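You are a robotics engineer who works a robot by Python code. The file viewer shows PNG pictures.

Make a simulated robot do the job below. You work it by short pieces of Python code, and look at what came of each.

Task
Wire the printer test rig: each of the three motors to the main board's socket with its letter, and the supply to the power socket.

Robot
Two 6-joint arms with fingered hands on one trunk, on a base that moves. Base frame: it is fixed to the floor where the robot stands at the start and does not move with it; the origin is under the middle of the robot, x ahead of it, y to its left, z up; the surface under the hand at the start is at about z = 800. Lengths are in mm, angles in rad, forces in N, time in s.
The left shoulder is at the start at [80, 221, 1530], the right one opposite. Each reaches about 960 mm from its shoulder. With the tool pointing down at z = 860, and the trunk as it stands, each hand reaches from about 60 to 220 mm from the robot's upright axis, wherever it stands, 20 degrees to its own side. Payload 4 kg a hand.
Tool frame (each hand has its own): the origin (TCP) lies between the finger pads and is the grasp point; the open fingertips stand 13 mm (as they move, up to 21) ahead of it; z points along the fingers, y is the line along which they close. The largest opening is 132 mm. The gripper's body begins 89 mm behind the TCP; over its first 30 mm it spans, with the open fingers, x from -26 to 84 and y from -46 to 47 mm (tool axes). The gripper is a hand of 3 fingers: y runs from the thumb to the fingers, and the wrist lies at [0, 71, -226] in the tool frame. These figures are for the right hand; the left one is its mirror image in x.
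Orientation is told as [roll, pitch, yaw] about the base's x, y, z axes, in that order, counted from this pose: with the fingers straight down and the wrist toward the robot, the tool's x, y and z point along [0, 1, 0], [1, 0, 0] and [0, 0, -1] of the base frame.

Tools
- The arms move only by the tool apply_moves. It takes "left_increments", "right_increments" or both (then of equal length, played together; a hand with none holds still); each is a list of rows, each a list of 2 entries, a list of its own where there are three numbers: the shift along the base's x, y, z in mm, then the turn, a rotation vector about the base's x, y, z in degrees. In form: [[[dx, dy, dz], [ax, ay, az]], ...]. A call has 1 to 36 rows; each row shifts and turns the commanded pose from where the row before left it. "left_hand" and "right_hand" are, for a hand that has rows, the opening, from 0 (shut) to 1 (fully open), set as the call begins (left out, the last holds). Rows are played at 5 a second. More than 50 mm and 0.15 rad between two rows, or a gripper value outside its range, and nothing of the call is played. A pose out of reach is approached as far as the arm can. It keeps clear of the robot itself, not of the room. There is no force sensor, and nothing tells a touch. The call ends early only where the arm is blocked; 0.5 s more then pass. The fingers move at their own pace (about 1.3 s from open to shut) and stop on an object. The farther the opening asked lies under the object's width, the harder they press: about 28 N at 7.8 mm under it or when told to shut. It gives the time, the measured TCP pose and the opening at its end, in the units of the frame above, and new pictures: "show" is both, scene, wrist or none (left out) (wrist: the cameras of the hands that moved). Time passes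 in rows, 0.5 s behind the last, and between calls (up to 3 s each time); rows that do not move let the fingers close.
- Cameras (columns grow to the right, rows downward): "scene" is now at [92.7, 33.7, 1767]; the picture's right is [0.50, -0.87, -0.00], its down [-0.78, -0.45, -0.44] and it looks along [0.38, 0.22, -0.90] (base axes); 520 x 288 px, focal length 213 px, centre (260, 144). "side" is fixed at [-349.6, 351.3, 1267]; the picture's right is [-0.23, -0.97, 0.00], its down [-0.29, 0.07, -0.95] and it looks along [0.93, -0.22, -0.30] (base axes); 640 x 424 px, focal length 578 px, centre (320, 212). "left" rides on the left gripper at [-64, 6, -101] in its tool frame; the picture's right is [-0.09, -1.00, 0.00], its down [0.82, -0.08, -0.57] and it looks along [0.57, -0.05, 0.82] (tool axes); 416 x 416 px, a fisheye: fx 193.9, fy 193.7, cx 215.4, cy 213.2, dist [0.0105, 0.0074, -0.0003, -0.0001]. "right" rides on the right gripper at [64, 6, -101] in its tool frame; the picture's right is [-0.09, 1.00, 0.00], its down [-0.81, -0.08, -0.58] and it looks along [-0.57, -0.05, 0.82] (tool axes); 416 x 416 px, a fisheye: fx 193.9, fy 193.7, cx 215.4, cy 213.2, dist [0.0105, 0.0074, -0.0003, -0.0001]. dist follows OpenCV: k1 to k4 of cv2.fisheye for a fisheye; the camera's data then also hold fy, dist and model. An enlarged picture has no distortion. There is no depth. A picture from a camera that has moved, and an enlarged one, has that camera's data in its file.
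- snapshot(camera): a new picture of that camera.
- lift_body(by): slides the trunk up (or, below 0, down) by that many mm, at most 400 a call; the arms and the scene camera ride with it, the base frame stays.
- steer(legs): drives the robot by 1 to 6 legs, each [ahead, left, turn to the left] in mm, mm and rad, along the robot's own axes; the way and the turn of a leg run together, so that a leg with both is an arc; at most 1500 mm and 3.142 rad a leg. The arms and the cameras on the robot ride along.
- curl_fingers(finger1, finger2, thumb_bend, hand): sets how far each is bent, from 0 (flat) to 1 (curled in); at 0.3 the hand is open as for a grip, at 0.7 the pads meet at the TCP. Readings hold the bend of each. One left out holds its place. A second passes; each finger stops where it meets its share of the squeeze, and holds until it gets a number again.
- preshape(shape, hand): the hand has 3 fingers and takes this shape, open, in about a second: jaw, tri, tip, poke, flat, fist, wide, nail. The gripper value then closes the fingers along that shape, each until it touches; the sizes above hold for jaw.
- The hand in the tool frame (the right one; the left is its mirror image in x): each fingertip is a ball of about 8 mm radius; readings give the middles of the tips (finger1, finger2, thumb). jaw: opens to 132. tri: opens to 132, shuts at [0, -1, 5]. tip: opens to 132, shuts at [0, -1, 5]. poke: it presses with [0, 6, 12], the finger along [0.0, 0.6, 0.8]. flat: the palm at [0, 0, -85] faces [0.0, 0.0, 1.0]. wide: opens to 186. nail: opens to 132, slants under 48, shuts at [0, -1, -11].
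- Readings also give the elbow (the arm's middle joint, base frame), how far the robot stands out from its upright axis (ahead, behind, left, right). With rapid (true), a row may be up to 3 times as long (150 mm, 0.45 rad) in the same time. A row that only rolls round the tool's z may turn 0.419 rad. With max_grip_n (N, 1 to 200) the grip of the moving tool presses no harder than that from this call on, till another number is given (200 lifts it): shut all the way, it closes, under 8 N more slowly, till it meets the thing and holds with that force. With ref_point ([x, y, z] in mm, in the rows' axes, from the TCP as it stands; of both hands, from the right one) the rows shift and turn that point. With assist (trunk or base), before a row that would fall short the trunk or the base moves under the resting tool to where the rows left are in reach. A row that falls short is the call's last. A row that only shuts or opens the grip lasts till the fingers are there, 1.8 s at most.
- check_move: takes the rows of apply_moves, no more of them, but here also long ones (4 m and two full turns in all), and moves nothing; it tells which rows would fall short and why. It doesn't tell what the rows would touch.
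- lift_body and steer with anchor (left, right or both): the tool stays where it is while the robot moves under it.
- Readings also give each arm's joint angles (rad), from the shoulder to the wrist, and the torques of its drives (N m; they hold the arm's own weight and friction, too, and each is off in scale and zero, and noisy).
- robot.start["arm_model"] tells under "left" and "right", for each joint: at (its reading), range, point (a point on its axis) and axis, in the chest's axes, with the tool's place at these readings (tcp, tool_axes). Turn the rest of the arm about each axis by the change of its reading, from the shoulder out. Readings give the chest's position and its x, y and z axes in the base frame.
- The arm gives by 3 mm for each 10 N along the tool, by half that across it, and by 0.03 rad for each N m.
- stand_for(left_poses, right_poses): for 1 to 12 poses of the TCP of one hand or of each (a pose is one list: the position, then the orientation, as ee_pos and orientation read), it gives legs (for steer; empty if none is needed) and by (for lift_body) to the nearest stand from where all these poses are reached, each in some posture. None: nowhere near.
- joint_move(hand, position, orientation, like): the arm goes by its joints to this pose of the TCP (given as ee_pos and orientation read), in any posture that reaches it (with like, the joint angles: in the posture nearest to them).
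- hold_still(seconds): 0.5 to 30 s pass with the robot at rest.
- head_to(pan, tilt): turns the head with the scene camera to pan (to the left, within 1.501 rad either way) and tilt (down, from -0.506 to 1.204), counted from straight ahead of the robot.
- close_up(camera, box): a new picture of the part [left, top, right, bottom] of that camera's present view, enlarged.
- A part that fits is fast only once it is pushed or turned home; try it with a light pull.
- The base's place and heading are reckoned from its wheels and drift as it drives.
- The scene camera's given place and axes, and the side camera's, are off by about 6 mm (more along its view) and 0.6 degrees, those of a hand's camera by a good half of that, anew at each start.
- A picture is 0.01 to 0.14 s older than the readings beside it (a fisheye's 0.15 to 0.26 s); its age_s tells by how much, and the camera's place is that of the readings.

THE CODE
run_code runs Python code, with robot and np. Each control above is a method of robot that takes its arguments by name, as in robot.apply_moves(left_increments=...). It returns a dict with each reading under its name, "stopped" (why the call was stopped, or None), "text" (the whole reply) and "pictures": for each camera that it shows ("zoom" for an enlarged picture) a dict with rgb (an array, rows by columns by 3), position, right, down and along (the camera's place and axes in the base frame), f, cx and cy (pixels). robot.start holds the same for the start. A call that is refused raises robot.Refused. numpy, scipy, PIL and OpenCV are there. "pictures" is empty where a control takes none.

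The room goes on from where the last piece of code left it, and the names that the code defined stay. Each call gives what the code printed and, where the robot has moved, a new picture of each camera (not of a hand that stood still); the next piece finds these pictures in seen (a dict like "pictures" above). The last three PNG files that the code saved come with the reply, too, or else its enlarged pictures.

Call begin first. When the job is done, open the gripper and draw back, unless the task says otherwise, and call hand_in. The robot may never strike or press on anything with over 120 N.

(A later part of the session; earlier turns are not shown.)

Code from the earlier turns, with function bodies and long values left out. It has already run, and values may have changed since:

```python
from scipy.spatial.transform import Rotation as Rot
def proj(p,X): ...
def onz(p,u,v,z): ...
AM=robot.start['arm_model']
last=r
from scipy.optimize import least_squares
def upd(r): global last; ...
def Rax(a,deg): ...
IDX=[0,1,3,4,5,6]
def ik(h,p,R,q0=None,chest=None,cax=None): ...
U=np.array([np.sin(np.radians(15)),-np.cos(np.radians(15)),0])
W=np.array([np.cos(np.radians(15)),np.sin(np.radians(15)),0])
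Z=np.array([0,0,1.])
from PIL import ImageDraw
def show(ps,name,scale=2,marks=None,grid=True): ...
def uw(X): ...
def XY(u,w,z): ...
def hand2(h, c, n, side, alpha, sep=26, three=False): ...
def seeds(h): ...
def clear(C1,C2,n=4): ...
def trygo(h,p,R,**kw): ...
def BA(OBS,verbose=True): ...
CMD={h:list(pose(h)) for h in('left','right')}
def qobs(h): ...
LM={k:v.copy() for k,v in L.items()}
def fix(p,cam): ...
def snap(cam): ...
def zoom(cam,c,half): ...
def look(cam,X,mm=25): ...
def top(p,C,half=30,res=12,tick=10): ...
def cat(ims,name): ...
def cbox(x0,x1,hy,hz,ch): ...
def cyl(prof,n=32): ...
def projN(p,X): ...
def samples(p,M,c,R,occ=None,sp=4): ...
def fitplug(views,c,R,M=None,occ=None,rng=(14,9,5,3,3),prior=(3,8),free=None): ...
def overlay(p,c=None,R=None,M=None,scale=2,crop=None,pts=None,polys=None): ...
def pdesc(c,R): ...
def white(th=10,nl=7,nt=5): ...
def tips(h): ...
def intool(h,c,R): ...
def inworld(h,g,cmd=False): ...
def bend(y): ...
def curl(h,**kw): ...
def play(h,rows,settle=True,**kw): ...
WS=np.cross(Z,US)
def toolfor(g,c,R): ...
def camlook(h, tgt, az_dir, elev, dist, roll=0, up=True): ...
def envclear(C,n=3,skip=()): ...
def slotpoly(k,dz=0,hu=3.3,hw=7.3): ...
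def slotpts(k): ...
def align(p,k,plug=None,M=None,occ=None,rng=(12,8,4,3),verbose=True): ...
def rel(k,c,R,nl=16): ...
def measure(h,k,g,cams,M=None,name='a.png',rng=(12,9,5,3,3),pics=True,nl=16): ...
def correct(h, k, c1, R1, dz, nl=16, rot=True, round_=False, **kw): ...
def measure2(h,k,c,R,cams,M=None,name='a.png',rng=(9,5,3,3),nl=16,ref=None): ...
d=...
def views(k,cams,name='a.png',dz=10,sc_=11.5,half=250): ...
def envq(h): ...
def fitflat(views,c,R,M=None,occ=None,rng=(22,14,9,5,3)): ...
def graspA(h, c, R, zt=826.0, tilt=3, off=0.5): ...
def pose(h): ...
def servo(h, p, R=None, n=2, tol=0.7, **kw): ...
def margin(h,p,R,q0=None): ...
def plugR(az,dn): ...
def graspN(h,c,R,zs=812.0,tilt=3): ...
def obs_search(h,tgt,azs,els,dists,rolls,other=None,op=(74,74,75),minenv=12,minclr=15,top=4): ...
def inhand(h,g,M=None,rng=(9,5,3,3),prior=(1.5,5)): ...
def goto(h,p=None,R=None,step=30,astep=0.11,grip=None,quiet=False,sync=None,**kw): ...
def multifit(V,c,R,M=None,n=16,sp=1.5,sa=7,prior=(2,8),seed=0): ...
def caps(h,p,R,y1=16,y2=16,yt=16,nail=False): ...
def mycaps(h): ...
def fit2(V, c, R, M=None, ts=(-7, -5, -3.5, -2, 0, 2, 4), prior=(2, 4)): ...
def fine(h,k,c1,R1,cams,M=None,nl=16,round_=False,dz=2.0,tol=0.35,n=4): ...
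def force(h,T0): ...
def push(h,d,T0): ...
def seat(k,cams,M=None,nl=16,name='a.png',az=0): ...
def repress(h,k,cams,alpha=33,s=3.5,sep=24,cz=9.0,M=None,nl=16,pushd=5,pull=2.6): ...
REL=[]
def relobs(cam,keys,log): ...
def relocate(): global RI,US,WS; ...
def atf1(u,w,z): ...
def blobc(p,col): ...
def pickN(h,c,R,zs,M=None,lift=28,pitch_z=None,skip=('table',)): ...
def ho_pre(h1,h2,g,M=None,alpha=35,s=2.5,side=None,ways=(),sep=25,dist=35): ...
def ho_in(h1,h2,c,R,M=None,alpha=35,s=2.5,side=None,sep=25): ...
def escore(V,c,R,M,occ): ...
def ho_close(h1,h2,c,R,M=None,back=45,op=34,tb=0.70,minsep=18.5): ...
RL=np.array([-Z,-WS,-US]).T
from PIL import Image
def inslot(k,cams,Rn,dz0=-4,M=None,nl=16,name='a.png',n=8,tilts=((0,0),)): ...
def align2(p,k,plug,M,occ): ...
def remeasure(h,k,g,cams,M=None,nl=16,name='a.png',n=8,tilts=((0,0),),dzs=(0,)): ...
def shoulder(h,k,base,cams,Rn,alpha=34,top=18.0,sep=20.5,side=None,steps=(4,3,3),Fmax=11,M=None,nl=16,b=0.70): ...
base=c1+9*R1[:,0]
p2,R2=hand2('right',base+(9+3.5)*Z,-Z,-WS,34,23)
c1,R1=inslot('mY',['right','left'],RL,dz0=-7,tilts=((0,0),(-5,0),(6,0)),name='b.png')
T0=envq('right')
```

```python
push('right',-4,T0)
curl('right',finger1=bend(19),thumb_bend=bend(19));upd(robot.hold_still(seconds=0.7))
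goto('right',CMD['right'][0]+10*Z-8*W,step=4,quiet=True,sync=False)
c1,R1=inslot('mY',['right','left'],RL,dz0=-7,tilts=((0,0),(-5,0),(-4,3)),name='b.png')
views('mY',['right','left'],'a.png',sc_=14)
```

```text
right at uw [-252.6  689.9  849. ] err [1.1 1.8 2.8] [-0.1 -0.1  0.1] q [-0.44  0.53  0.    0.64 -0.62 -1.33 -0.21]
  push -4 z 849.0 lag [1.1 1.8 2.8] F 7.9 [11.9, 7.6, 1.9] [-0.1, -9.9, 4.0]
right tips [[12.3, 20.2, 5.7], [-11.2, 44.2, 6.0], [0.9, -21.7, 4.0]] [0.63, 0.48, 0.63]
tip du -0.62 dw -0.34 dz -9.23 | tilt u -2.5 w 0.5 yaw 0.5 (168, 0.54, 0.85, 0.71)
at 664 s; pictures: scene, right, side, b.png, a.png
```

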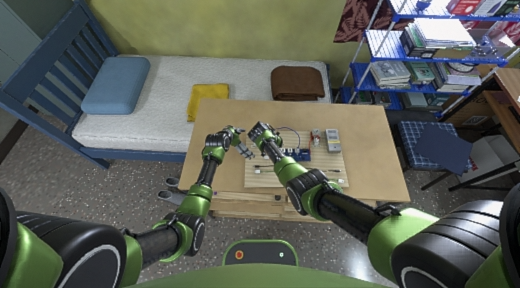

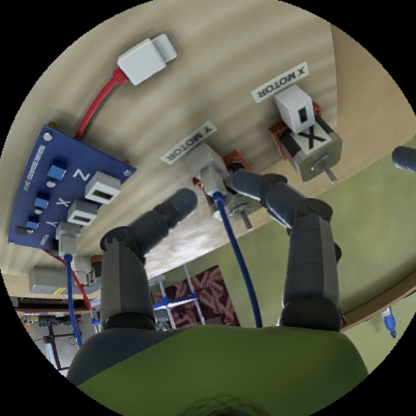

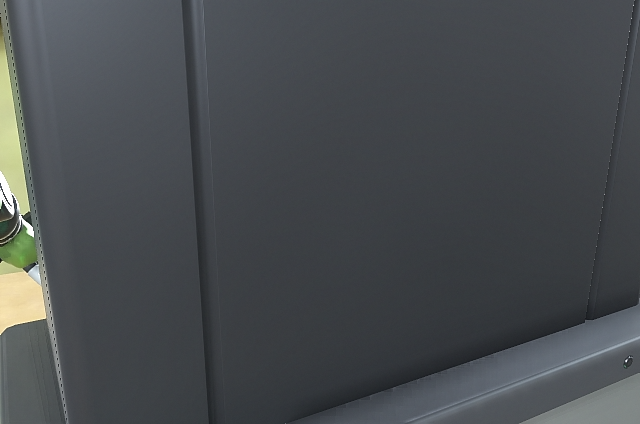

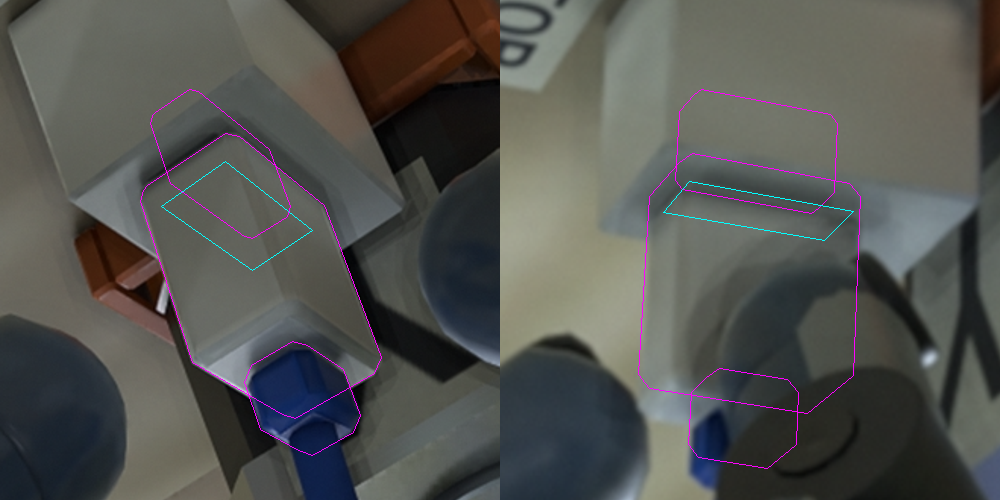

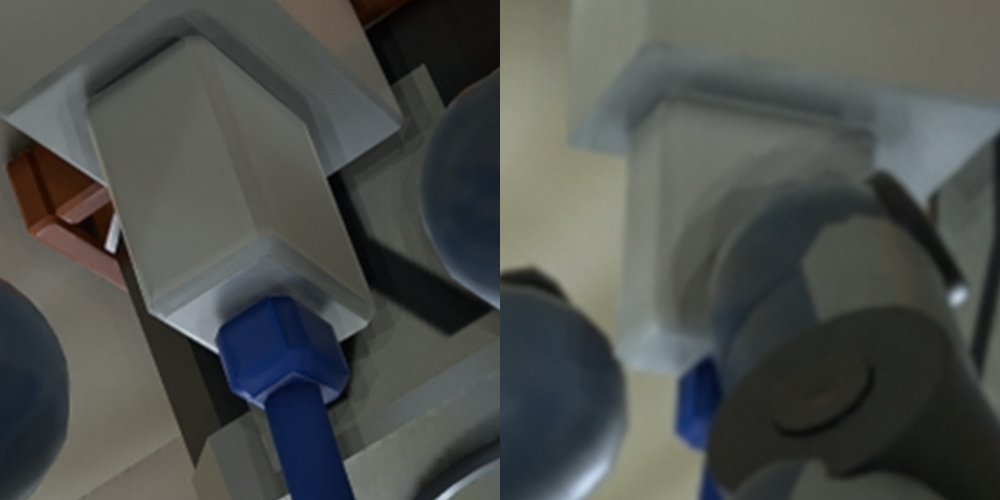

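```python
goto('right',CMD['right'][0]+8*Z-22*W,step=10,quiet=True,sync=False)
pl,Rl=CMD['left'];trygo('left',pl-60*U+40*Z-30*W,Rl,step=25,quiet=True)
trygo('right',CMD['right'][0]+45*Z-70*W,CMD['right'][1],step=20,quiet=True)
show([snap('left'),snap('right')],'b.png',scale=1.5,grid=False)
trygo('right',CMD['right'][0]+20*Z-60*W+130*U,CMD['right'][1],step=30,quiet=True)
s=snap('scene');z=zoom('scene',proj(s,XY(-170,640,830)),60)
show([z],'a.png',scale=1.8,grid=False)
```

```text
right at uw [-253.5  588.8  912.1] err [0.2 0.7 3. ] [-0.2  0.   0.2] q [-0.53  0.15  0.    1.4  -0.59 -1.7  -0.34]
at 672 s; pictures: scene, right, left, side, b.png, a.png
```

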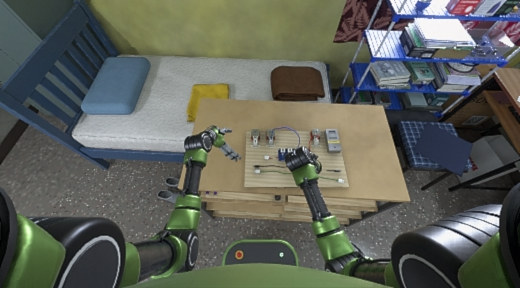

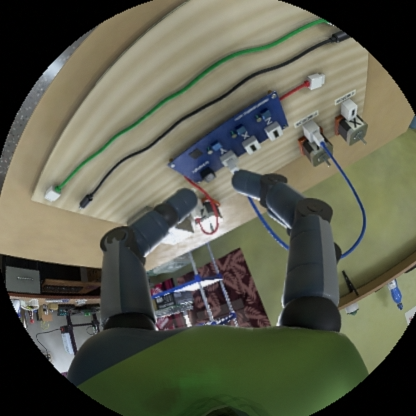

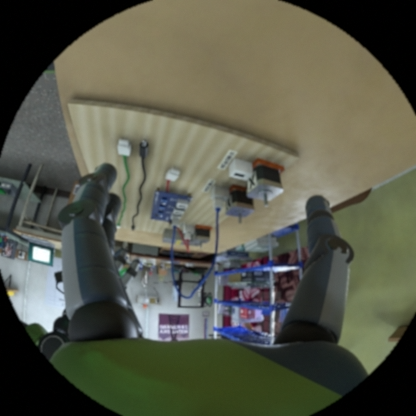

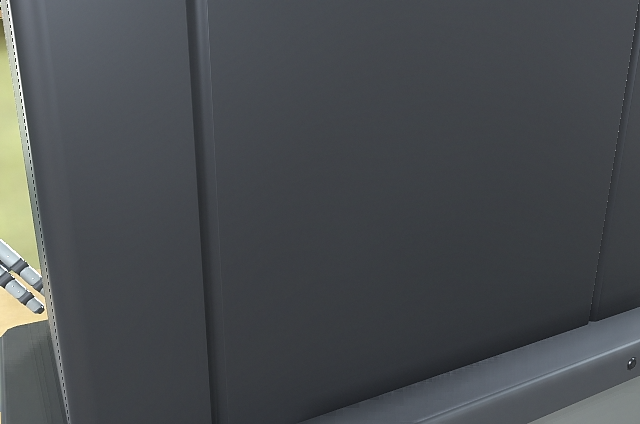

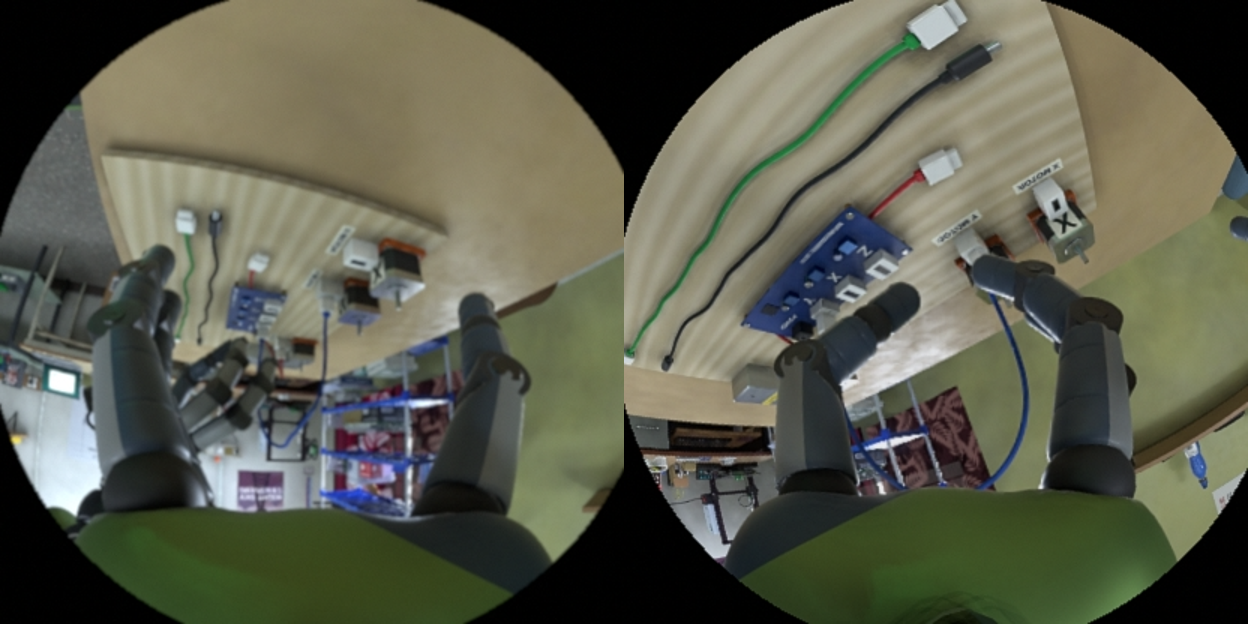

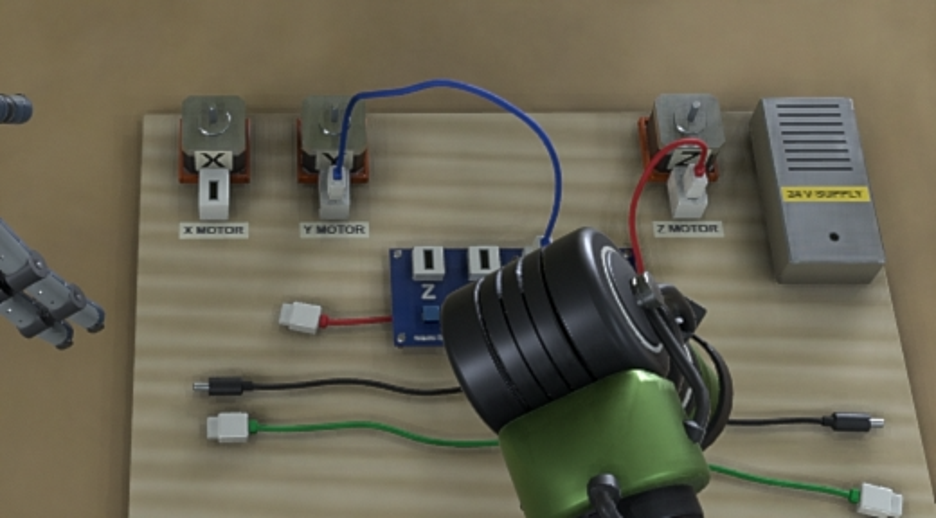

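```python
po,Ro=camlook('left',XY(-218,610,818),Rax(Z,200)@U,18,215,10)
print(envclear(caps('left',po,Ro,74,74,75),2),margin('left',po,Ro)[0],uw(po))
if envclear(caps('left',po,Ro,74,74,75),1)[0][0]>10: trygo('left',po,Ro,step=25,quiet=True)
z=look('left',XY(-218,612,820),42)
P=[[XY(-218.4,578.6,zz),XY(-218.4,648.6,zz)] for zz in (812,822)]
cat([overlay(z,scale=2.2,polys=P)],'a.png')
z2=look('right',XY(-35,665,850),60);show([z2],'b.png',scale=2,grid=False)
```

```text
[(2.9, 'f12', 'base'), (14.9, 'f12', 'table')] 0.72 [-304.962  579.124  842.679]
at 672 s; pictures: a.png, b.png
```

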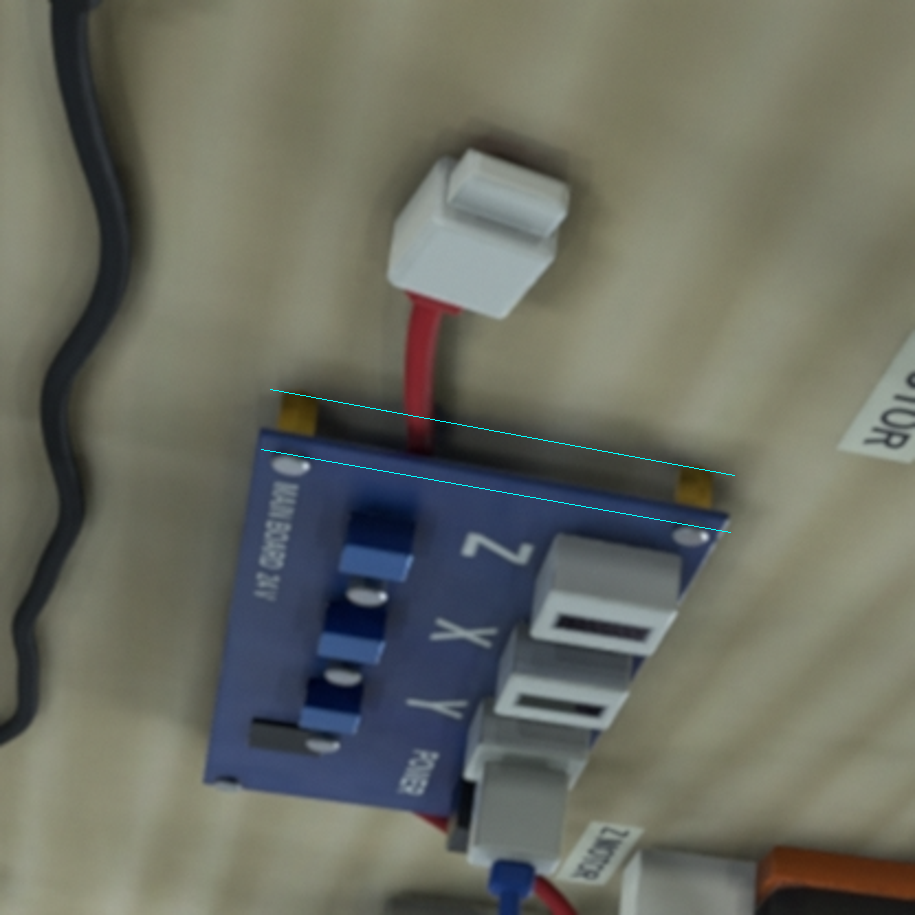

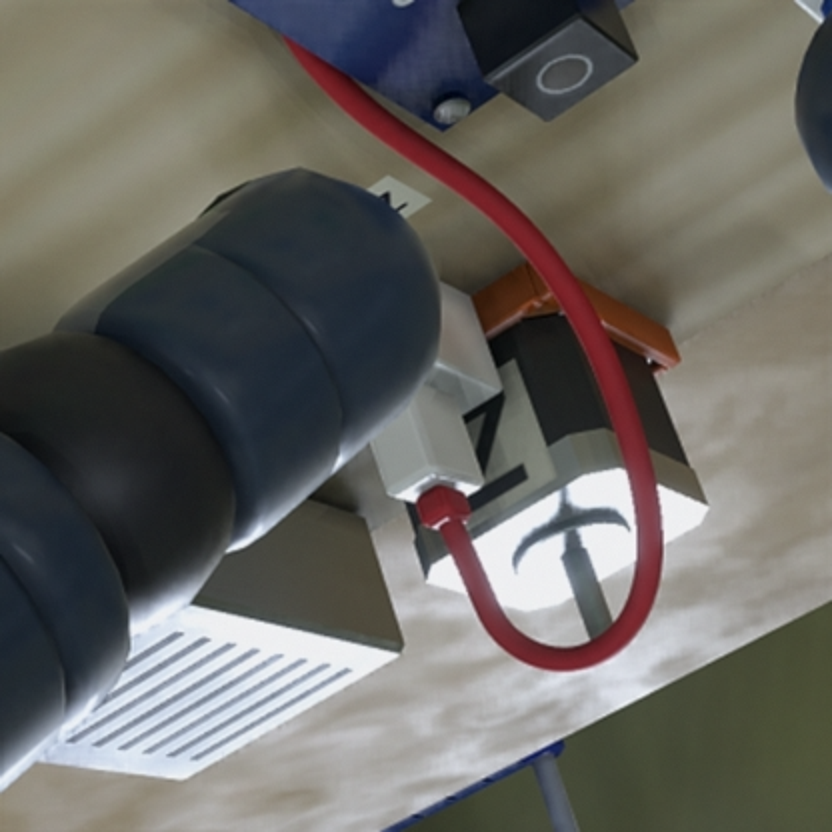

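```python
from scipy.sparse import lil_matrix
def sdbox(P,lo,hi):
    c=(np.array(lo)+hi)/2;h=(np.array(hi)-lo)/2;q=np.abs(P-c)-h
    return np.linalg.norm(np.maximum(q,0),axis=1)+np.minimum(q.max(1),0)
OBS=[([-218.4,578.6,818.2],[-58.4,648.6,821]),([-205,622.6,820],[-189,644.6,832.7]),([-31,674,812],[-11,701,833]),([-45,702,812],[3,750,853]),([-266,675,812],[-246,702,833])]
STO=[(-213.4,583.6),(-213.4,643.6),(-63.4,583.6),(-63.4,643.6)]
def rod(P0,A,dA,B,dB,L=366.,capsl=(),obs=OBS,nfev=60):
    N=len(P0)-1;l=L/N
    def f(x):
        P=np.vstack([A,x.reshape(-1,3),B]);Q=np.vstack([A-l*dA,P,B-l*dB])
        b=(Q[2:]-2*Q[1:-1]+Q[:-2])/l**1.5*10
        s=(np.linalg.norm(np.diff(P,axis=0),axis=1)-l)*6
        I=P[1:-1];pen=np.maximum(0,814.2-I[:,2])
        for lo,hi in obs: pen=pen+np.maximum(0,2.3-sdbox(I,lo,hi))
        for su,sw in STO: pen=pen+np.maximum(0,5.5-np.hypot(I[:,0]-su,I[:,1]-sw))*(I[:,2]<820)
        for a_,b_,r_ in capsl:
            t=np.clip((I-a_)@(b_-a_)/((b_-a_)@(b_-a_)),0,1);pen=pen+np.maximum(0,r_+2.2-np.linalg.norm(I-a_-t[:,None]*(b_-a_),axis=1))
        return np.r_[b.ravel(),s,pen*1.5]
    S=lil_matrix((3*(N+1)+N+N-1,3*(N-1)),dtype=int)
    for i in range(1,N):
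        cs=slice(3*(i-1),3*i);S[3*(i-1):3*(i+2),cs]=1;S[3*(N+1)+i-1:3*(N+1)+i+1,cs]=1;S[3*(N+1)+N+i-1,cs]=1
    from scipy.optimize._numdiff import approx_derivative,group_columns
    grp=group_columns(S.tocsr())
    r=least_squares(f,P0[1:-1].ravel(),jac=lambda x:approx_derivative(f,x,method='2-point',abs_step=1e-4,sparsity=(S.tocsr(),grp)).toarray(),method='trf',max_nfev=nfev)
    return np.vstack([A,r.x.reshape(-1,3),B])
def resamp(K,N):
    K=np.array(K,float);s=np.r_[0,np.cumsum(np.linalg.norm(np.diff(K,axis=0),axis=1))];t=np.linspace(0,s[-1],N+1)
    return np.stack([np.interp(t,s,K[:,i]) for i in range(3)],1)
def rinfo(P):
    l=np.linalg.norm(np.diff(P,axis=0),axis=1).mean();k=np.linalg.norm(P[2:]-2*P[1:-1]+P[:-2],axis=1)/l**2
    un=np.where((P[:,0]>-218.4)&(P[:,0]<-58.4)&(P[:,2]<818)&(P[:,1]<648.6))[0]
    return 'left %.0f right %.0f | R at L %.0f, R at R %.0f, min %.0f'%(un[0]*l,(len(P)-1-un[-1])*l,1/k[0],1/k[-1],1/k.max())
B=np.array([-21.3,685.3,856.7]);dB=np.array([0,0,1.])
A=np.array([-257,594,817.]);P=resamp([A,[-218,596,814.5],[-58,625,814.5],[-45,650,830],[-45,680,880],[-30,685,895],[-21,685,880],B],61)
import time;t0=time.time()
P=rod(P,A,np.array([1.,0,0]),B,dB);print(rinfo(P),time.time()-t0)
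def bootof(c,az,dn):
    R=plugR(az,dn);n=uw(R[:,0]);return np.array(c)-15*n,-n
TR=[((-300,600,822),175,0),((-330,605,825),180,0),((-325,590,832),205,0),((-305,575,840),235,5),((-280,572,846),265,15),((-255,578,850),290,30),((-236,590,852),312,45),((-220,608,856),335,65),((-205,626,856),350,82),((-197.2,633.9,853),360,90),((-197.2,633.9,841.7),360,90)]
SOL=[];prev=((-272,595,817),172,0)
for tr in TR:
    for s in (.33,.67,1):
        c=np.array(prev[0])*(1-s)+np.array(tr[0])*s;A,dA=bootof(c,prev[1]*(1-s)+tr[1]*s,prev[2]*(1-s)+tr[2]*s)
        P=rod(P,A,dA,B,dB,nfev=25)
    prev=tr;SOL.append(P.copy());print(tr,rinfo(P))
im=Image.new('RGB',(1200,900),'white');d=ImageDraw.Draw(im)
for j,(ix,oy,sg) in enumerate(((1,760,1),(2,1080,1))):
    f=lambda p:((p[0]+360)*3.2,(oy-p[ix])*3.2-(150 if j==0 else 0))
    for lo,hi in OBS: a,b=f(lo),f(hi);d.rectangle([a[0],b[1],b[0],a[1]],outline='black')
    for i,Pq in enumerate(SOL): d.line([f(p) for p in Pq],fill=(25*i,0,255-25*i),width=2)
im.save('a.png')
```

```text
left 42 right 168 | R at L 163, R at R 36, min 32 1.0065679550170898
((-300, 600, 822), 175, 0) left 132 right 150 | R at L 96, R at R 29, min 11
((-330, 605, 825), 180, 0) left 132 right 150 | R at L 107, R at R 29, min 11
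((-325, 590, 832), 205, 0) left 132 right 150 | R at L 113, R at R 29, min 11
((-305, 575, 840), 235, 5) left 132 right 150 | R at L 72, R at R 30, min 11
((-280, 572, 846), 265, 15) left 132 right 150 | R at L 41, R at R 29, min 11
Traceback (most recent call last):
  File "code129", line 45, in <module>
    prev=tr;SOL.append(P.copy());print(tr,rinfo(P))
                                          ~~~~~^^^
  File "code129", line 32, in rinfo
    return 'left %.0f right %.0f | R at L %.0f, R at R %.0f, min %.0f'%(un[0]*l,(len(P)-1-un[-1])*l,1/k[0],1/k[-1],1/k.max())
                                                                        ~~^^^
IndexError: index 0 is out of bounds for axis 0 with size 0
at 672 s; pictures: none, as the robot has not moved
```

```python
OBS[0]=([-218.4,578.6,818.2],[-58.4,648.6,834])
def advance(P,A,dA,B,dB,**kw):
    d=A-P[0];wv=np.exp(-np.arange(len(P))/5.)[:,None]
    return rod(P+wv*d,A,dA,B,dB,**kw)
def runTR(TR,P,prev,n=8):
    SOL=[]
    for tr in TR:
        for s in np.linspace(0,1,n+1)[1:]:
            c=np.array(prev[0])*(1-s)+np.array(tr[0])*s;A,dA=bootof(c,prev[1]*(1-s)+tr[1]*s,prev[2]*(1-s)+tr[2]*s)
            P=advance(P,A,dA,B,dB,nfev=25 if s<1 else 80)
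        prev=tr;SOL.append(P.copy())
        try: print(tr,rinfo(P))
        except Exception: print(tr,'escaped')
    return SOL
def rplot(SOL,name='a.png'):
    im=Image.new('RGB',(1200,900),'white');d=ImageDraw.Draw(im)
    for j,(ix,oy) in enumerate(((1,720),(2,1080))):
        f=lambda p:((p[0]+360)*3.2,(oy-p[ix])*3.2)
        for lo,hi in OBS: a,b=f(lo),f(hi);d.rectangle([a[0],b[1],b[0],a[1]],outline='black')
        for i,Pq in enumerate(SOL): d.line([f(p) for p in Pq],fill=(int(250*i/len(SOL)),0,255-int(250*i/len(SOL))),width=2)
    im.save(name)
A=np.array([-257,594,817.]);P=resamp([A,[-218,596,814.5],[-58,625,814.5],[-45,650,830],[-45,680,880],[-30,685,895],[-21,685,880],B],61)
PI=rod(P,A,np.array([1.,0,0]),B,dB)
SOL=runTR(TR,PI,((-272,595,817),172,0));rplot(SOL)
```

```text
((-300, 600, 822), 175, 0) left 72 right 138 | R at L 252, R at R 22, min 22
((-330, 605, 825), 180, 0) left 102 right 108 | R at L 275, R at R 16, min 16
((-325, 590, 832), 205, 0) left 102 right 108 | R at L 127, R at R 16, min 16
((-305, 575, 840), 235, 5) left 96 right 114 | R at L 59, R at R 17, min 17
((-280, 572, 846), 265, 15) left 96 right 114 | R at L 34, R at R 18, min 18
((-255, 578, 850), 290, 30) left 96 right 114 | R at L 25, R at R 18, min 18
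((-236, 590, 852), 312, 45) left 96 right 114 | R at L 19, R at R 18, min 18
((-220, 608, 856), 335, 65) left 96 right 114 | R at L 14, R at R 18, min 14
((-205, 626, 856), 350, 82) left 96 right 114 | R at L 13, R at R 18, min 13
((-197.2, 633.9, 853), 360, 90) left 96 right 114 | R at L 12, R at R 17, min 12
((-197.2, 633.9, 841.7), 360, 90) left 96 right 114 | R at L 15, R at R 17, min 15
at 672 s; pictures: a.png
```

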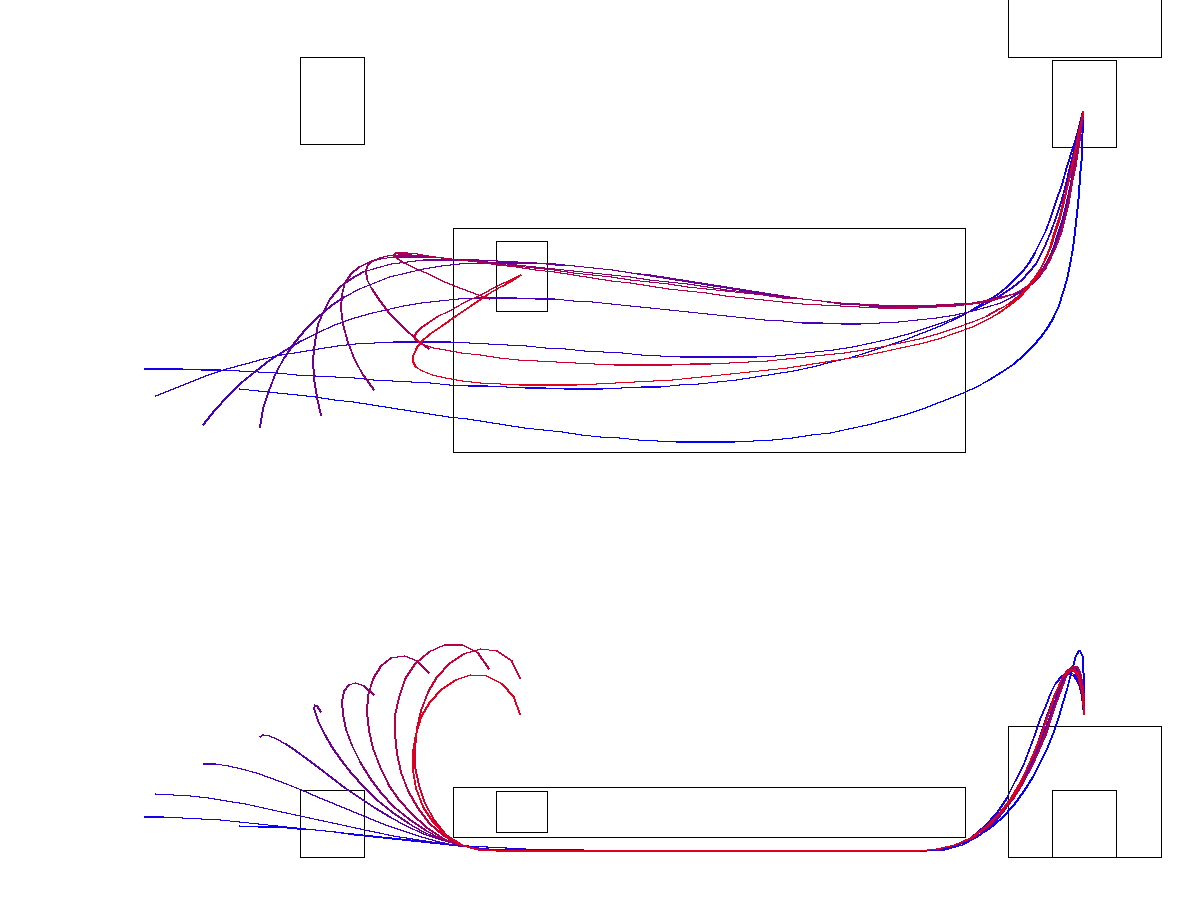

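```python
def W3(P): return np.array([XY(*p) for p in P])
def rodcaps(P,name,r=2.3,st=2):
    Pw=W3(P[::st]);return [(name+str(i),Pw[i],Pw[i+1],r) for i in range(len(Pw)-1)]
Ab=np.array([-256.2,686,856.7]);Bb=np.array([-125.1,633.7,856.7])
PB=rod(resamp([Ab,Ab+[0,0,100],(Ab+Bb)/2+[0,0,150],Bb+[0,0,100],Bb],40),Ab,np.array([0,0,1.]),Bb,np.array([0,0,1.]),obs=[])
print(PB[:,2].max())
BLUE=rodcaps(PB,'blue')+[('plugbY',XY(-125.1,633.7,836),XY(-125.1,633.7,848),9.),('plugmY',XY(-256.2,686,836),XY(-256.2,686,848),9.)]
c0=XY(-272,595,817);R0p=plugR(172,0)
pg,Rg=graspN('right',c0,R0p);gN=(Rg.T@(c0-pg),Rg.T@R0p);print(gN[0].round(1),margin('right',pg,Rg))
q=margin('right',pg,Rg)[1]
for tr,Pq in zip(TR[:8],SOL):
    c=XY(*tr[0]);R=plugR(tr[1],tr[2]);p,Rt=toolfor(gN,c,R);m,q=margin('right',p,Rt,q);C=caps('right',p,Rt,14,14,15,nail=True)
    print(tr,m,q.round(2),envclear(C,1),clear(C,BLUE,1),clear(C,rodcaps(Pq[2:],'red'),1))
print(np.array(AM['right']['range']).round(2),np.array(AM['left']['range']).round(2))
```

```text
1002.1241049478527
[-0.  -0.7 -6.6] (-1, array([-0.313,  0.748,  0.   ,  0.211,  0.266, -1.513,  0.361]))
((-300, 600, 822), 175, 0) -1 [-0.36  0.76  0.    0.21  0.26 -1.52  0.36] [(6.4, 't2', 'base')] [(29.5, 'f20', 'plugmY')] [(11.4, 'f22', 'red0')]
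((-330, 605, 825), 180, 0) -1 [-0.41  0.78  0.    0.21  0.24 -1.52  0.33] [(9.4, 't2', 'base')] [(52.1, 'f20', 'plugmY')] [(11.3, 'f22', 'red0')]
((-325, 590, 832), 205, 0) -1 [-0.46  0.78  0.    0.21  0.01 -1.58  0.02] [(16.4, 't2', 'base')] [(70.5, 'wr', 'blue5')] [(11.6, 'f22', 'red0')]
((-305, 575, 840), 235, 5) -1 [-0.52  0.76  0.    0.21 -0.32 -1.55 -0.31] [(23.9, 'f12', 'base')] [(86.6, 'wr', 'blue5')] [(12.2, 'f22', 'red0')]
((-280, 572, 846), 265, 15) -1 [-0.57  0.79  0.    0.03 -0.7  -1.26 -0.45] [(27.7, 'f12', 'base')] [(92.2, 'f22', 'plugmY')] [(12.9, 'f22', 'red0')]
((-255, 578, 850), 290, 30) -1 [-0.55  0.67  0.    0.03 -1.21 -0.9  -0.27] [(27.9, 't1', 'pcb')] [(69.6, 't0', 'plugbY')] [(13.0, 'f22', 'red0')]
((-236, 590, 852), 312, 45) -1 [-0.24  0.52  0.    0.03 -2.66 -0.53  0.81] [(20.4, 't1', 'socks')] [(41.9, 't0', 'plugbY')] [(13.4, 'f22', 'red0')]
((-220, 608, 856), 335, 65) 0.85 [ 0.08  0.13  0.    0.88 -1.27  0.51 -0.81] [(8.1, 'cam', 'base')] [(12.9, 'palm', 'blue17')] [(13.8, 'f22', 'red0')]
[[-1.87  1.87]
 [-1.15  2.16]
 [ 0.    0.  ]
 [ 0.03  2.57]
 [-2.86  2.86]
 [-2.01  2.01]
 [-3.    3.  ]] [[-1.87  1.87]
 [-1.15  2.16]
 [ 0.    0.  ]
 [ 0.03  2.57]
 [-2.86  2.86]
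 [-2.01  2.01]
 [-3.    3.  ]]
at 672 s; pictures: none, as the robot has not moved
```

```python
ch0=np.array(last['chest position']);print(uw(ch0))
def marg(h,p,R,q0,ch):
    q,e=ik(h,p,R,q0,chest=ch,cax=np.array(last['chest axes']));rg=np.array(AM[h]['range'])[IDX]
    return (round(float(min((q[IDX]-rg[:,0]).min(),(rg[:,1]-q[IDX]).min())),2) if e<1 else -1),q
TRa=[((-272,595,817),172,0)]+TR[:7]
cH=XY(*TR[6][0]);RH=plugR(*TR[6][1:])
pL,RLh=hand2('left',cH-2.5*RH[:,0],RH[:,0],-RH[:,1],35,25)
pI,RIh=hand2('left',LM['bZ']+11.5*Z,-Z,-WS,35,24)
pO,RO=camlook('right',LM['bZ']+10*Z,Rax(Z,-25)@U,28,240,0)
for du in (0,80,160):
  for dz in (0,-60,-120,-180):
    ch=ch0+du*U+dz*Z;q=np.array([-0.3,0.4,0,1.0,0.2,-1.6,0.3]);ms=[]
    for tr in TRa:
        p,Rt=toolfor(gN,XY(*tr[0]),plugR(tr[1],tr[2]));m,q=marg('right',p,Rt,q,ch);ms.append(m)
    ql=np.array([-0.1,0.2,0,1.3,0,-1.0,0.5])
    m1,q1=marg('left',pL,RLh,ql,ch);m2,q2=marg('left',pI,RIh,q1,ch)
    print(du,dz,ms,q.round(1),'| L',m1,q1.round(1),m2,q2.round(1))
```

```text
[-310.972   39.118 1530.   ]
0 0 [-1, -1, -1, -1, -1, -1, -1, -1] [-0.2  0.5  0.   0.  -2.7 -0.5  0.8] | L 0.59 [-0.3  0.5  0.   0.6  0.3 -1.1 -1.5] -1 [-0.7  0.8  0.   0.2 -0.6 -1.3  0.1]
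0 -60 [0.23, -1, -1, -1, 0.09, 0.29, 0.78, 1.02] [-0.3 -0.1  0.   1.5 -0.6 -0.6 -1.4] | L 0.67 [-0.3  0.4  0.   1.   0.3 -1.3 -1.4] 0.46 [-0.8  0.7  0.   0.6 -0.6 -1.5 -0. ]
0 -120 [-1, -1, 0.04, -1, -1, 0.14, 0.65, 0.82] [-0.3 -0.1  0.   1.7 -0.4 -0.7 -1.6] | L 0.48 [-0.3  0.4  0.   1.2  0.2 -1.5 -1.4] 0.24 [-0.8  0.6  0.   0.9 -0.6 -1.8 -0.1]
0 -180 [-1, -1, -1, -1, -1, 0.02, 0.52, 0.65] [-0.3 -0.1  0.   1.9 -0.4 -0.9 -1.7] | L 0.31 [-0.3  0.4  0.   1.4  0.2 -1.7 -1.3] 0.09 [-0.8  0.6  0.   1.1 -0.6 -1.9 -0.3]
80 0 [-1, -1, -1, -1, -1, -1, -1, -1] [-0.5  0.6  0.   0.  -2.1 -0.6  0.5] | L 0.73 [-0.1  0.4  0.   0.8  0.3 -1.2 -1.6] 0.57 [-0.6  0.5  0.   0.6 -0.6 -1.4 -0. ]
80 -60 [-1, -1, -1, -1, -1, -1, -1, -1] [-0.5  0.6  0.   0.  -2.1 -0.6  0.4] | L 0.6 [-0.1  0.3  0.   1.1  0.3 -1.4 -1.5] 0.38 [-0.6  0.4  0.   1.  -0.6 -1.6 -0.2]
80 -120 [0.11, 0.2, -1, -1, -1, -1, -1, -1] [-0.5  0.7  0.   0.  -2.  -0.6  0.3] | L 0.42 [-0.1  0.3  0.   1.3  0.3 -1.6 -1.5] 0.21 [-0.6  0.4  0.   1.2 -0.6 -1.8 -0.3]
80 -180 [-1, -1, 0.0, -1, -1, -1, 0.43, 0.73] [-0.5 -0.1  0.   1.8 -0.6 -1.  -1.4] | L 0.25 [-0.1  0.3  0.   1.5  0.3 -1.8 -1.5] 0.07 [-0.6  0.4  0.   1.4 -0.6 -1.9 -0.4]
160 0 [-1, -1, -1, -1, -1, -1, 0.78, 1.01] [-0.7  0.2  0.   1.  -1.1 -0.7 -0.7] | L 0.76 [ 0.   0.4  0.   0.8  0.3 -1.2 -1.8] 0.56 [-0.5  0.4  0.   0.9 -0.6 -1.4 -0.2]
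160 -60 [-1, -1, -1, -1, -1, -1, -1, -1] [-0.7  0.7  0.   0.  -1.7 -0.7  0.1] | L 0.56 [ 0.   0.3  0.   1.1  0.3 -1.5 -1.7] 0.39 [-0.5  0.3  0.   1.2 -0.6 -1.6 -0.3]
160 -120 [-1, -1, -1, -1, -1, -1, -1, -1] [-0.7  0.8  0.   0.  -1.5 -0.8 -0. ] | L 0.37 [ 0.   0.3  0.   1.3  0.3 -1.6 -1.7] 0.24 [-0.5  0.3  0.   1.4 -0.6 -1.8 -0.5]
160 -180 [0.08, -1, -1, -1, -1, -1, -1, -1] [-0.8  0.9  0.   0.  -1.3 -0.9 -0.3] | L 0.21 [ 0.   0.3  0.   1.5  0.3 -1.8 -1.6] 0.1 [-0.5  0.3  0.   1.6 -0.6 -1.9 -0.6]
at 672 s; pictures: none, as the robot has not moved
```

```python
s=snap('scene');z=zoom('scene',(280,222),62)
marks=[XY(u,w,0) for u in (-500,-400,-300,-200,-100) for w in (300,400,500,600)]
show([z],'a.png',scale=2,marks=marks,grid=True)
Z1=z
for du,dw,dz in [(0,50,-20),(0,50,-40),(0,80,0),(0,80,-20),(0,80,-40),(-40,50,-40),(-40,80,-20),(40,80,-40),(0,110,0),(0,110,-20)]:
    ch=ch0+du*U+dw*W+dz*Z;q=np.array([-0.3,0.4,0,1.0,0.2,-1.6,0.3]);ms=[]
    for tr in TRa:
        p,Rt=toolfor(gN,XY(*tr[0]),plugR(tr[1],tr[2]));m,q=marg('right',p,Rt,q,ch);ms.append(m)
        if q[3]<0.4: q[3]=0.8;q[1]-=0.2
    ql=np.array([-0.1,0.2,0,1.3,0,-1.0,0.5])
    m1,q1=marg('left',pL,RLh,ql,ch);m2,q2=marg('left',pI,RIh,q1,ch)
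    print(du,dw,dz,ms,q.round(1),'| L',m1,m2)
```

```text
0 50 -20 [0.24, 0.28, -1, 0.21, 0.12, 0.32, 0.81, 0.95] [-0.3 -0.2  0.   1.5 -0.7 -0.5 -1.2] | L 0.74 0.47
0 50 -40 [0.15, 0.17, 0.23, 0.1, 0.05, 0.26, 0.77, 0.93] [-0.3 -0.2  0.   1.6 -0.7 -0.5 -1.3] | L 0.67 0.39
0 80 0 [0.25, 0.28, 0.36, 0.2, 0.13, 0.33, 0.81, 0.9] [-0.3 -0.3  0.   1.5 -0.9 -0.5 -1. ] | L 0.78 0.47
0 80 -20 [0.17, 0.19, 0.23, 0.1, 0.06, 0.28, 0.77, 0.88] [-0.3 -0.3  0.   1.6 -0.8 -0.5 -1.1] | L 0.71 0.39
0 80 -40 [0.09, 0.11, 0.14, 0.02, -1, 0.23, 0.73, 0.86] [-0.3 -0.3  0.   1.6 -0.7 -0.5 -1.2] | L 0.65 0.32
-40 50 -40 [0.1, 0.11, 0.15, 0.04, 0.03, 0.3, 0.84, 0.91] [-0.2 -0.2  0.   1.6 -0.5 -0.5 -1.5] | L 0.71 0.4
-40 80 -20 [0.12, 0.13, 0.16, 0.05, 0.05, 0.31, 0.85, 0.85] [-0.2 -0.3  0.   1.6 -0.6 -0.4 -1.4] | L 0.75 0.45
40 80 -40 [0.15, 0.17, 0.22, 0.08, 0.02, 0.2, 0.66, 0.9] [-0.5 -0.3  0.   1.6 -0.8 -0.6 -1. ] | L 0.62 0.29
0 110 0 [0.2, 0.21, 0.24, 0.13, 0.08, 0.29, 0.77, 0.83] [-0.4 -0.3  0.   1.5 -0.9 -0.5 -1. ] | L 0.76 0.4
0 110 -20 [0.13, 0.14, 0.16, 0.04, 0.02, 0.24, 0.73, 0.81] [-0.4 -0.3  0.   1.6 -0.9 -0.5 -1. ] | L 0.7 0.33
at 672 s; pictures: a.png
```

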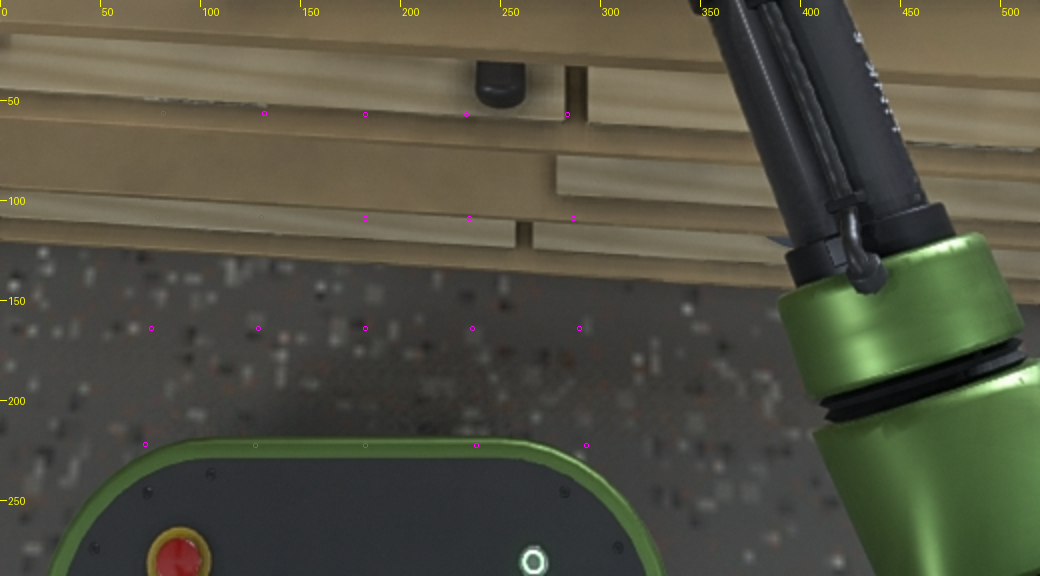

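```python
pl,Rl=CMD['left'];trygo('left',XY(-490,520,950),Rl,step=30,quiet=True)
trygo('right',XY(-200,490,935),CMD['right'][1],step=30,quiet=True)
upd(robot.preshape(shape='nail',hand='right'))
trygo('right',XY(-272,515,905),Rg,step=30,grip=27/132,max_grip_n=200)
print(last['right_opening'],last['right_fingertips'])
r=upd(robot.steer(legs=[[70,0,0]]));print(r['robot x, y, heading'],r['stands out'],r.get('stopped'))
upd(robot.hold_still(seconds=0.7))
for h in ('left','right'): CMD[h]=list(pose(h));print(uw(CMD[h][0]))
show([snap('left'),snap('right')],'b.png',scale=1.5,grid=False)
```

```text
NO: right hand would fall short: row 4, 5, 6, 7, 8, 9, 10 (row 4: joint 5 at its end (1 is at the shoulder); short by 8.0 mm and 0.122 rad; the last pose is in reach with the trunk moved by 50.0 mm; with assist the robot looks for a place from which the rows are in reach)
132.0 [[11.2, 73.2, 5.8], [-12.0, 72.9, 5.6], [0.3, -73.9, 4.8]]
[25.2, 331.1, 0.267] [568.0, 290.0, 334.0, 319.0] None
[-489.941  590.556  949.325]
[-199.559  558.943  933.678]
at 679 s; pictures: scene, right, left, side, b.png
```

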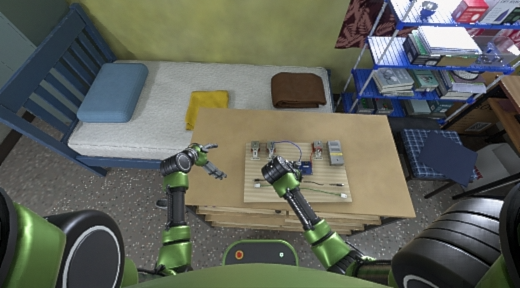

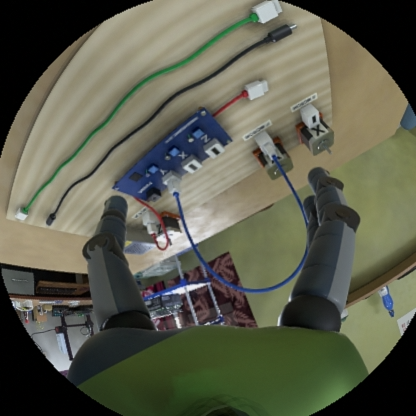

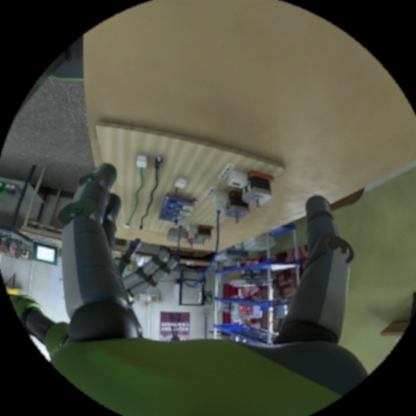

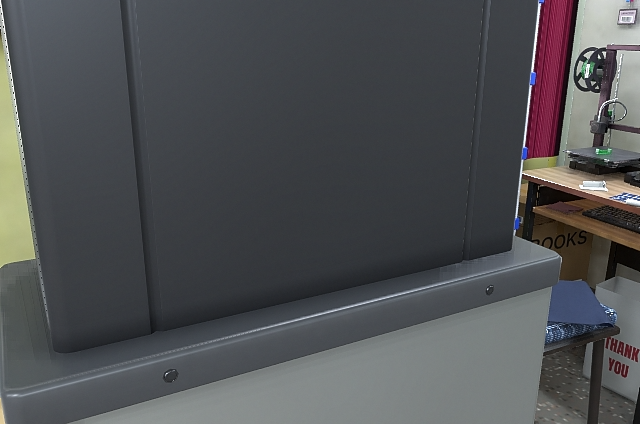

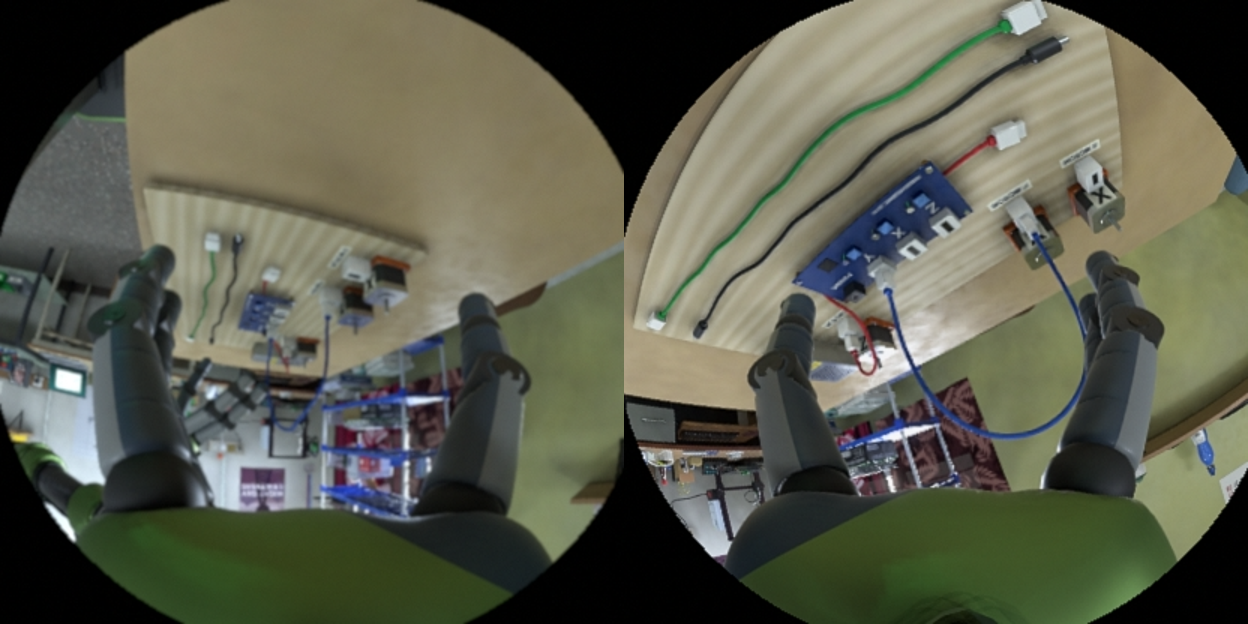

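```python
REL.clear();log=[]
relobs('right',['bZ','bX','mX','bP'],log)
play('right',[[[0,0,0],[0,0,0]]]*3,right_hand=27/132,max_grip_n=200)
print(last['right_opening'],last['right_fingertips'],last['chest position'])
for zz in (850,865,880): print(zz,margin('right',XY(-272,595,zz),Rg)[0])
p1=XY(-262,585,875);R1_=Rot.from_rotvec(0.5*Rot.from_matrix(Rg@CMD['right'][1].T).as_rotvec()).as_matrix()@CMD['right'][1]
if trygo('right',p1,R1_,step=20):
    relobs('right',['bZ','bX','mX'],log)
    trygo('right',XY(-272,595,852),Rg,step=15)
    relobs('right',['bZ','bX','mX'],log)
relobs('left',['bZ','mX'],log)
relocate()
Image.fromarray(np.hstack(log)).save('a.png')
```

```text
right bZ [-0.3 -3.4]; right bX [-0.6 -3.5]; right mX [ 1.  -3.9]; right bP [-0.7 -3.3]; 
26.6 [[12.3, 21.6, -11.3], [-11.8, 21.3, -11.0], [-0.8, -23.2, -11.5]] [25.3, 329.3, 1529.4]
850 0.11
865 0.05
880 0.0
right at uw [-263.   587.   874.9] err [-1.   2.  -0.1] [-0.1 -0.1  0.1] q [-0.52  0.18  0.    1.32 -0.15 -1.96  0.14]
right bZ [-3.  -1.7]; right bX [-3.4 -1.8]; right mX [-1.  -3.5]; 
right at uw [-271.8  595.1  851.8] err [ 0.2  0.1 -0.2] [-0.1  0.1 -0.4] q [-0.35  0.36  0.    0.99  0.31 -1.92  0.52]
right bX [-3.1 -1.9]; 

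shift [ 5.7 -4.   0. ] deg -0.23 rms 1.18
at 687 s; pictures: scene, right, side, a.png
```

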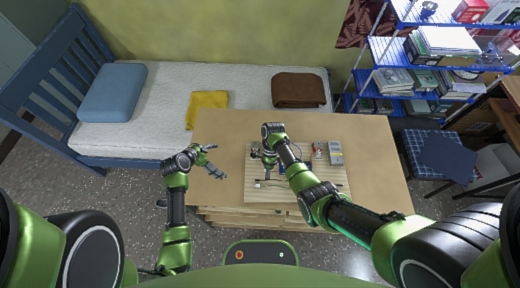

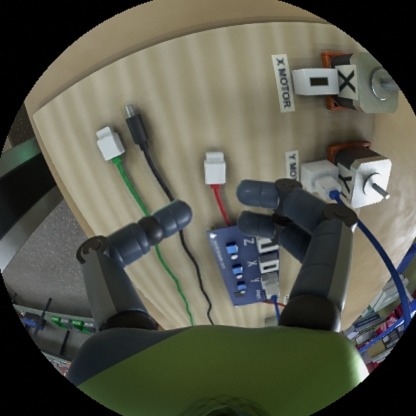

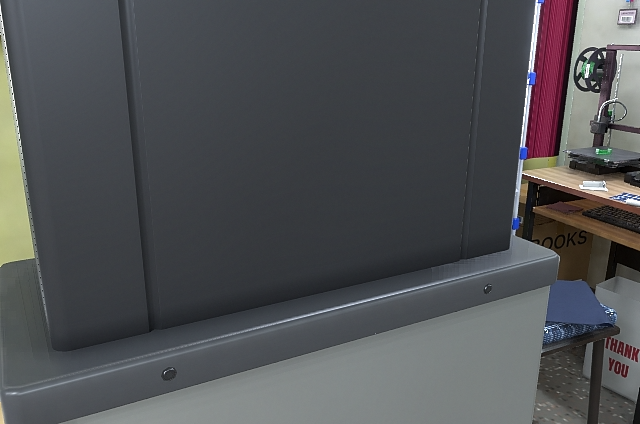

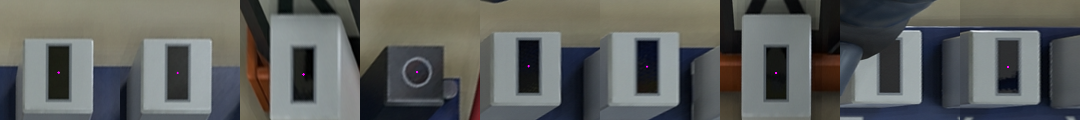

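```python
print({k:uw(v).round(1) for k,v in LM.items()})
z=look('right',XY(-273,593,817),30);cc=blobc(z,'white');c0=onz(z,cc[0],cc[1],819);c0[2]=817;print(uw(c0))
best=None
for az in (168,174,180):
    r=fitflat([z],c0+2*U,plugR(az,0),occ=mycaps('right'))
    if best is None or r[2][2]>best[2][2]: best=r
c0,R0p,qf=best;print(pdesc(c0,R0p),qf)
cat([overlay(z,c0,R0p,scale=1.5)],'a.png')
pg,Rg=graspN('right',c0,R0p);C=caps('right',pg,Rg,21.5,21.5,23,nail=True)
print(envclear(C,4),clear(C,BLUE,2),margin('right',pg,Rg)[0])
```

```text
{'bZ': array([-198.3,  630.9,  832.7]), 'bX': array([-162.2,  631. ,  832.7]), 'bY': array([-126.1,  630.8,  832.7]), 'bP': array([-88.3, 630.9, 835.6]), 'mX': array([-337.4,  683. ,  832.8]), 'mY': array([-257.4,  682.9,  832.7]), 'mZ': array([-22.5, 682.7, 832.9]), 'sup': array([ 60.2, 639.7, 845. ])}
[-278.259  598.808  817.   ]
c [-278.3  598.8  817. ] n [-0.978  0.21   0.   ] a [-0.21  -0.978  0.   ] b [0. 0. 1.] (140, 0.5, 0.9)
[(1.0, 't2', 'base'), (2.4, 'f12', 'base'), (2.4, 'f22', 'base'), (4.3, 'f11', 'base')] [(12.2, 'wr', 'blue7'), (12.7, 'wr', 'blue6')] 0.3
at 687 s; pictures: a.png
```

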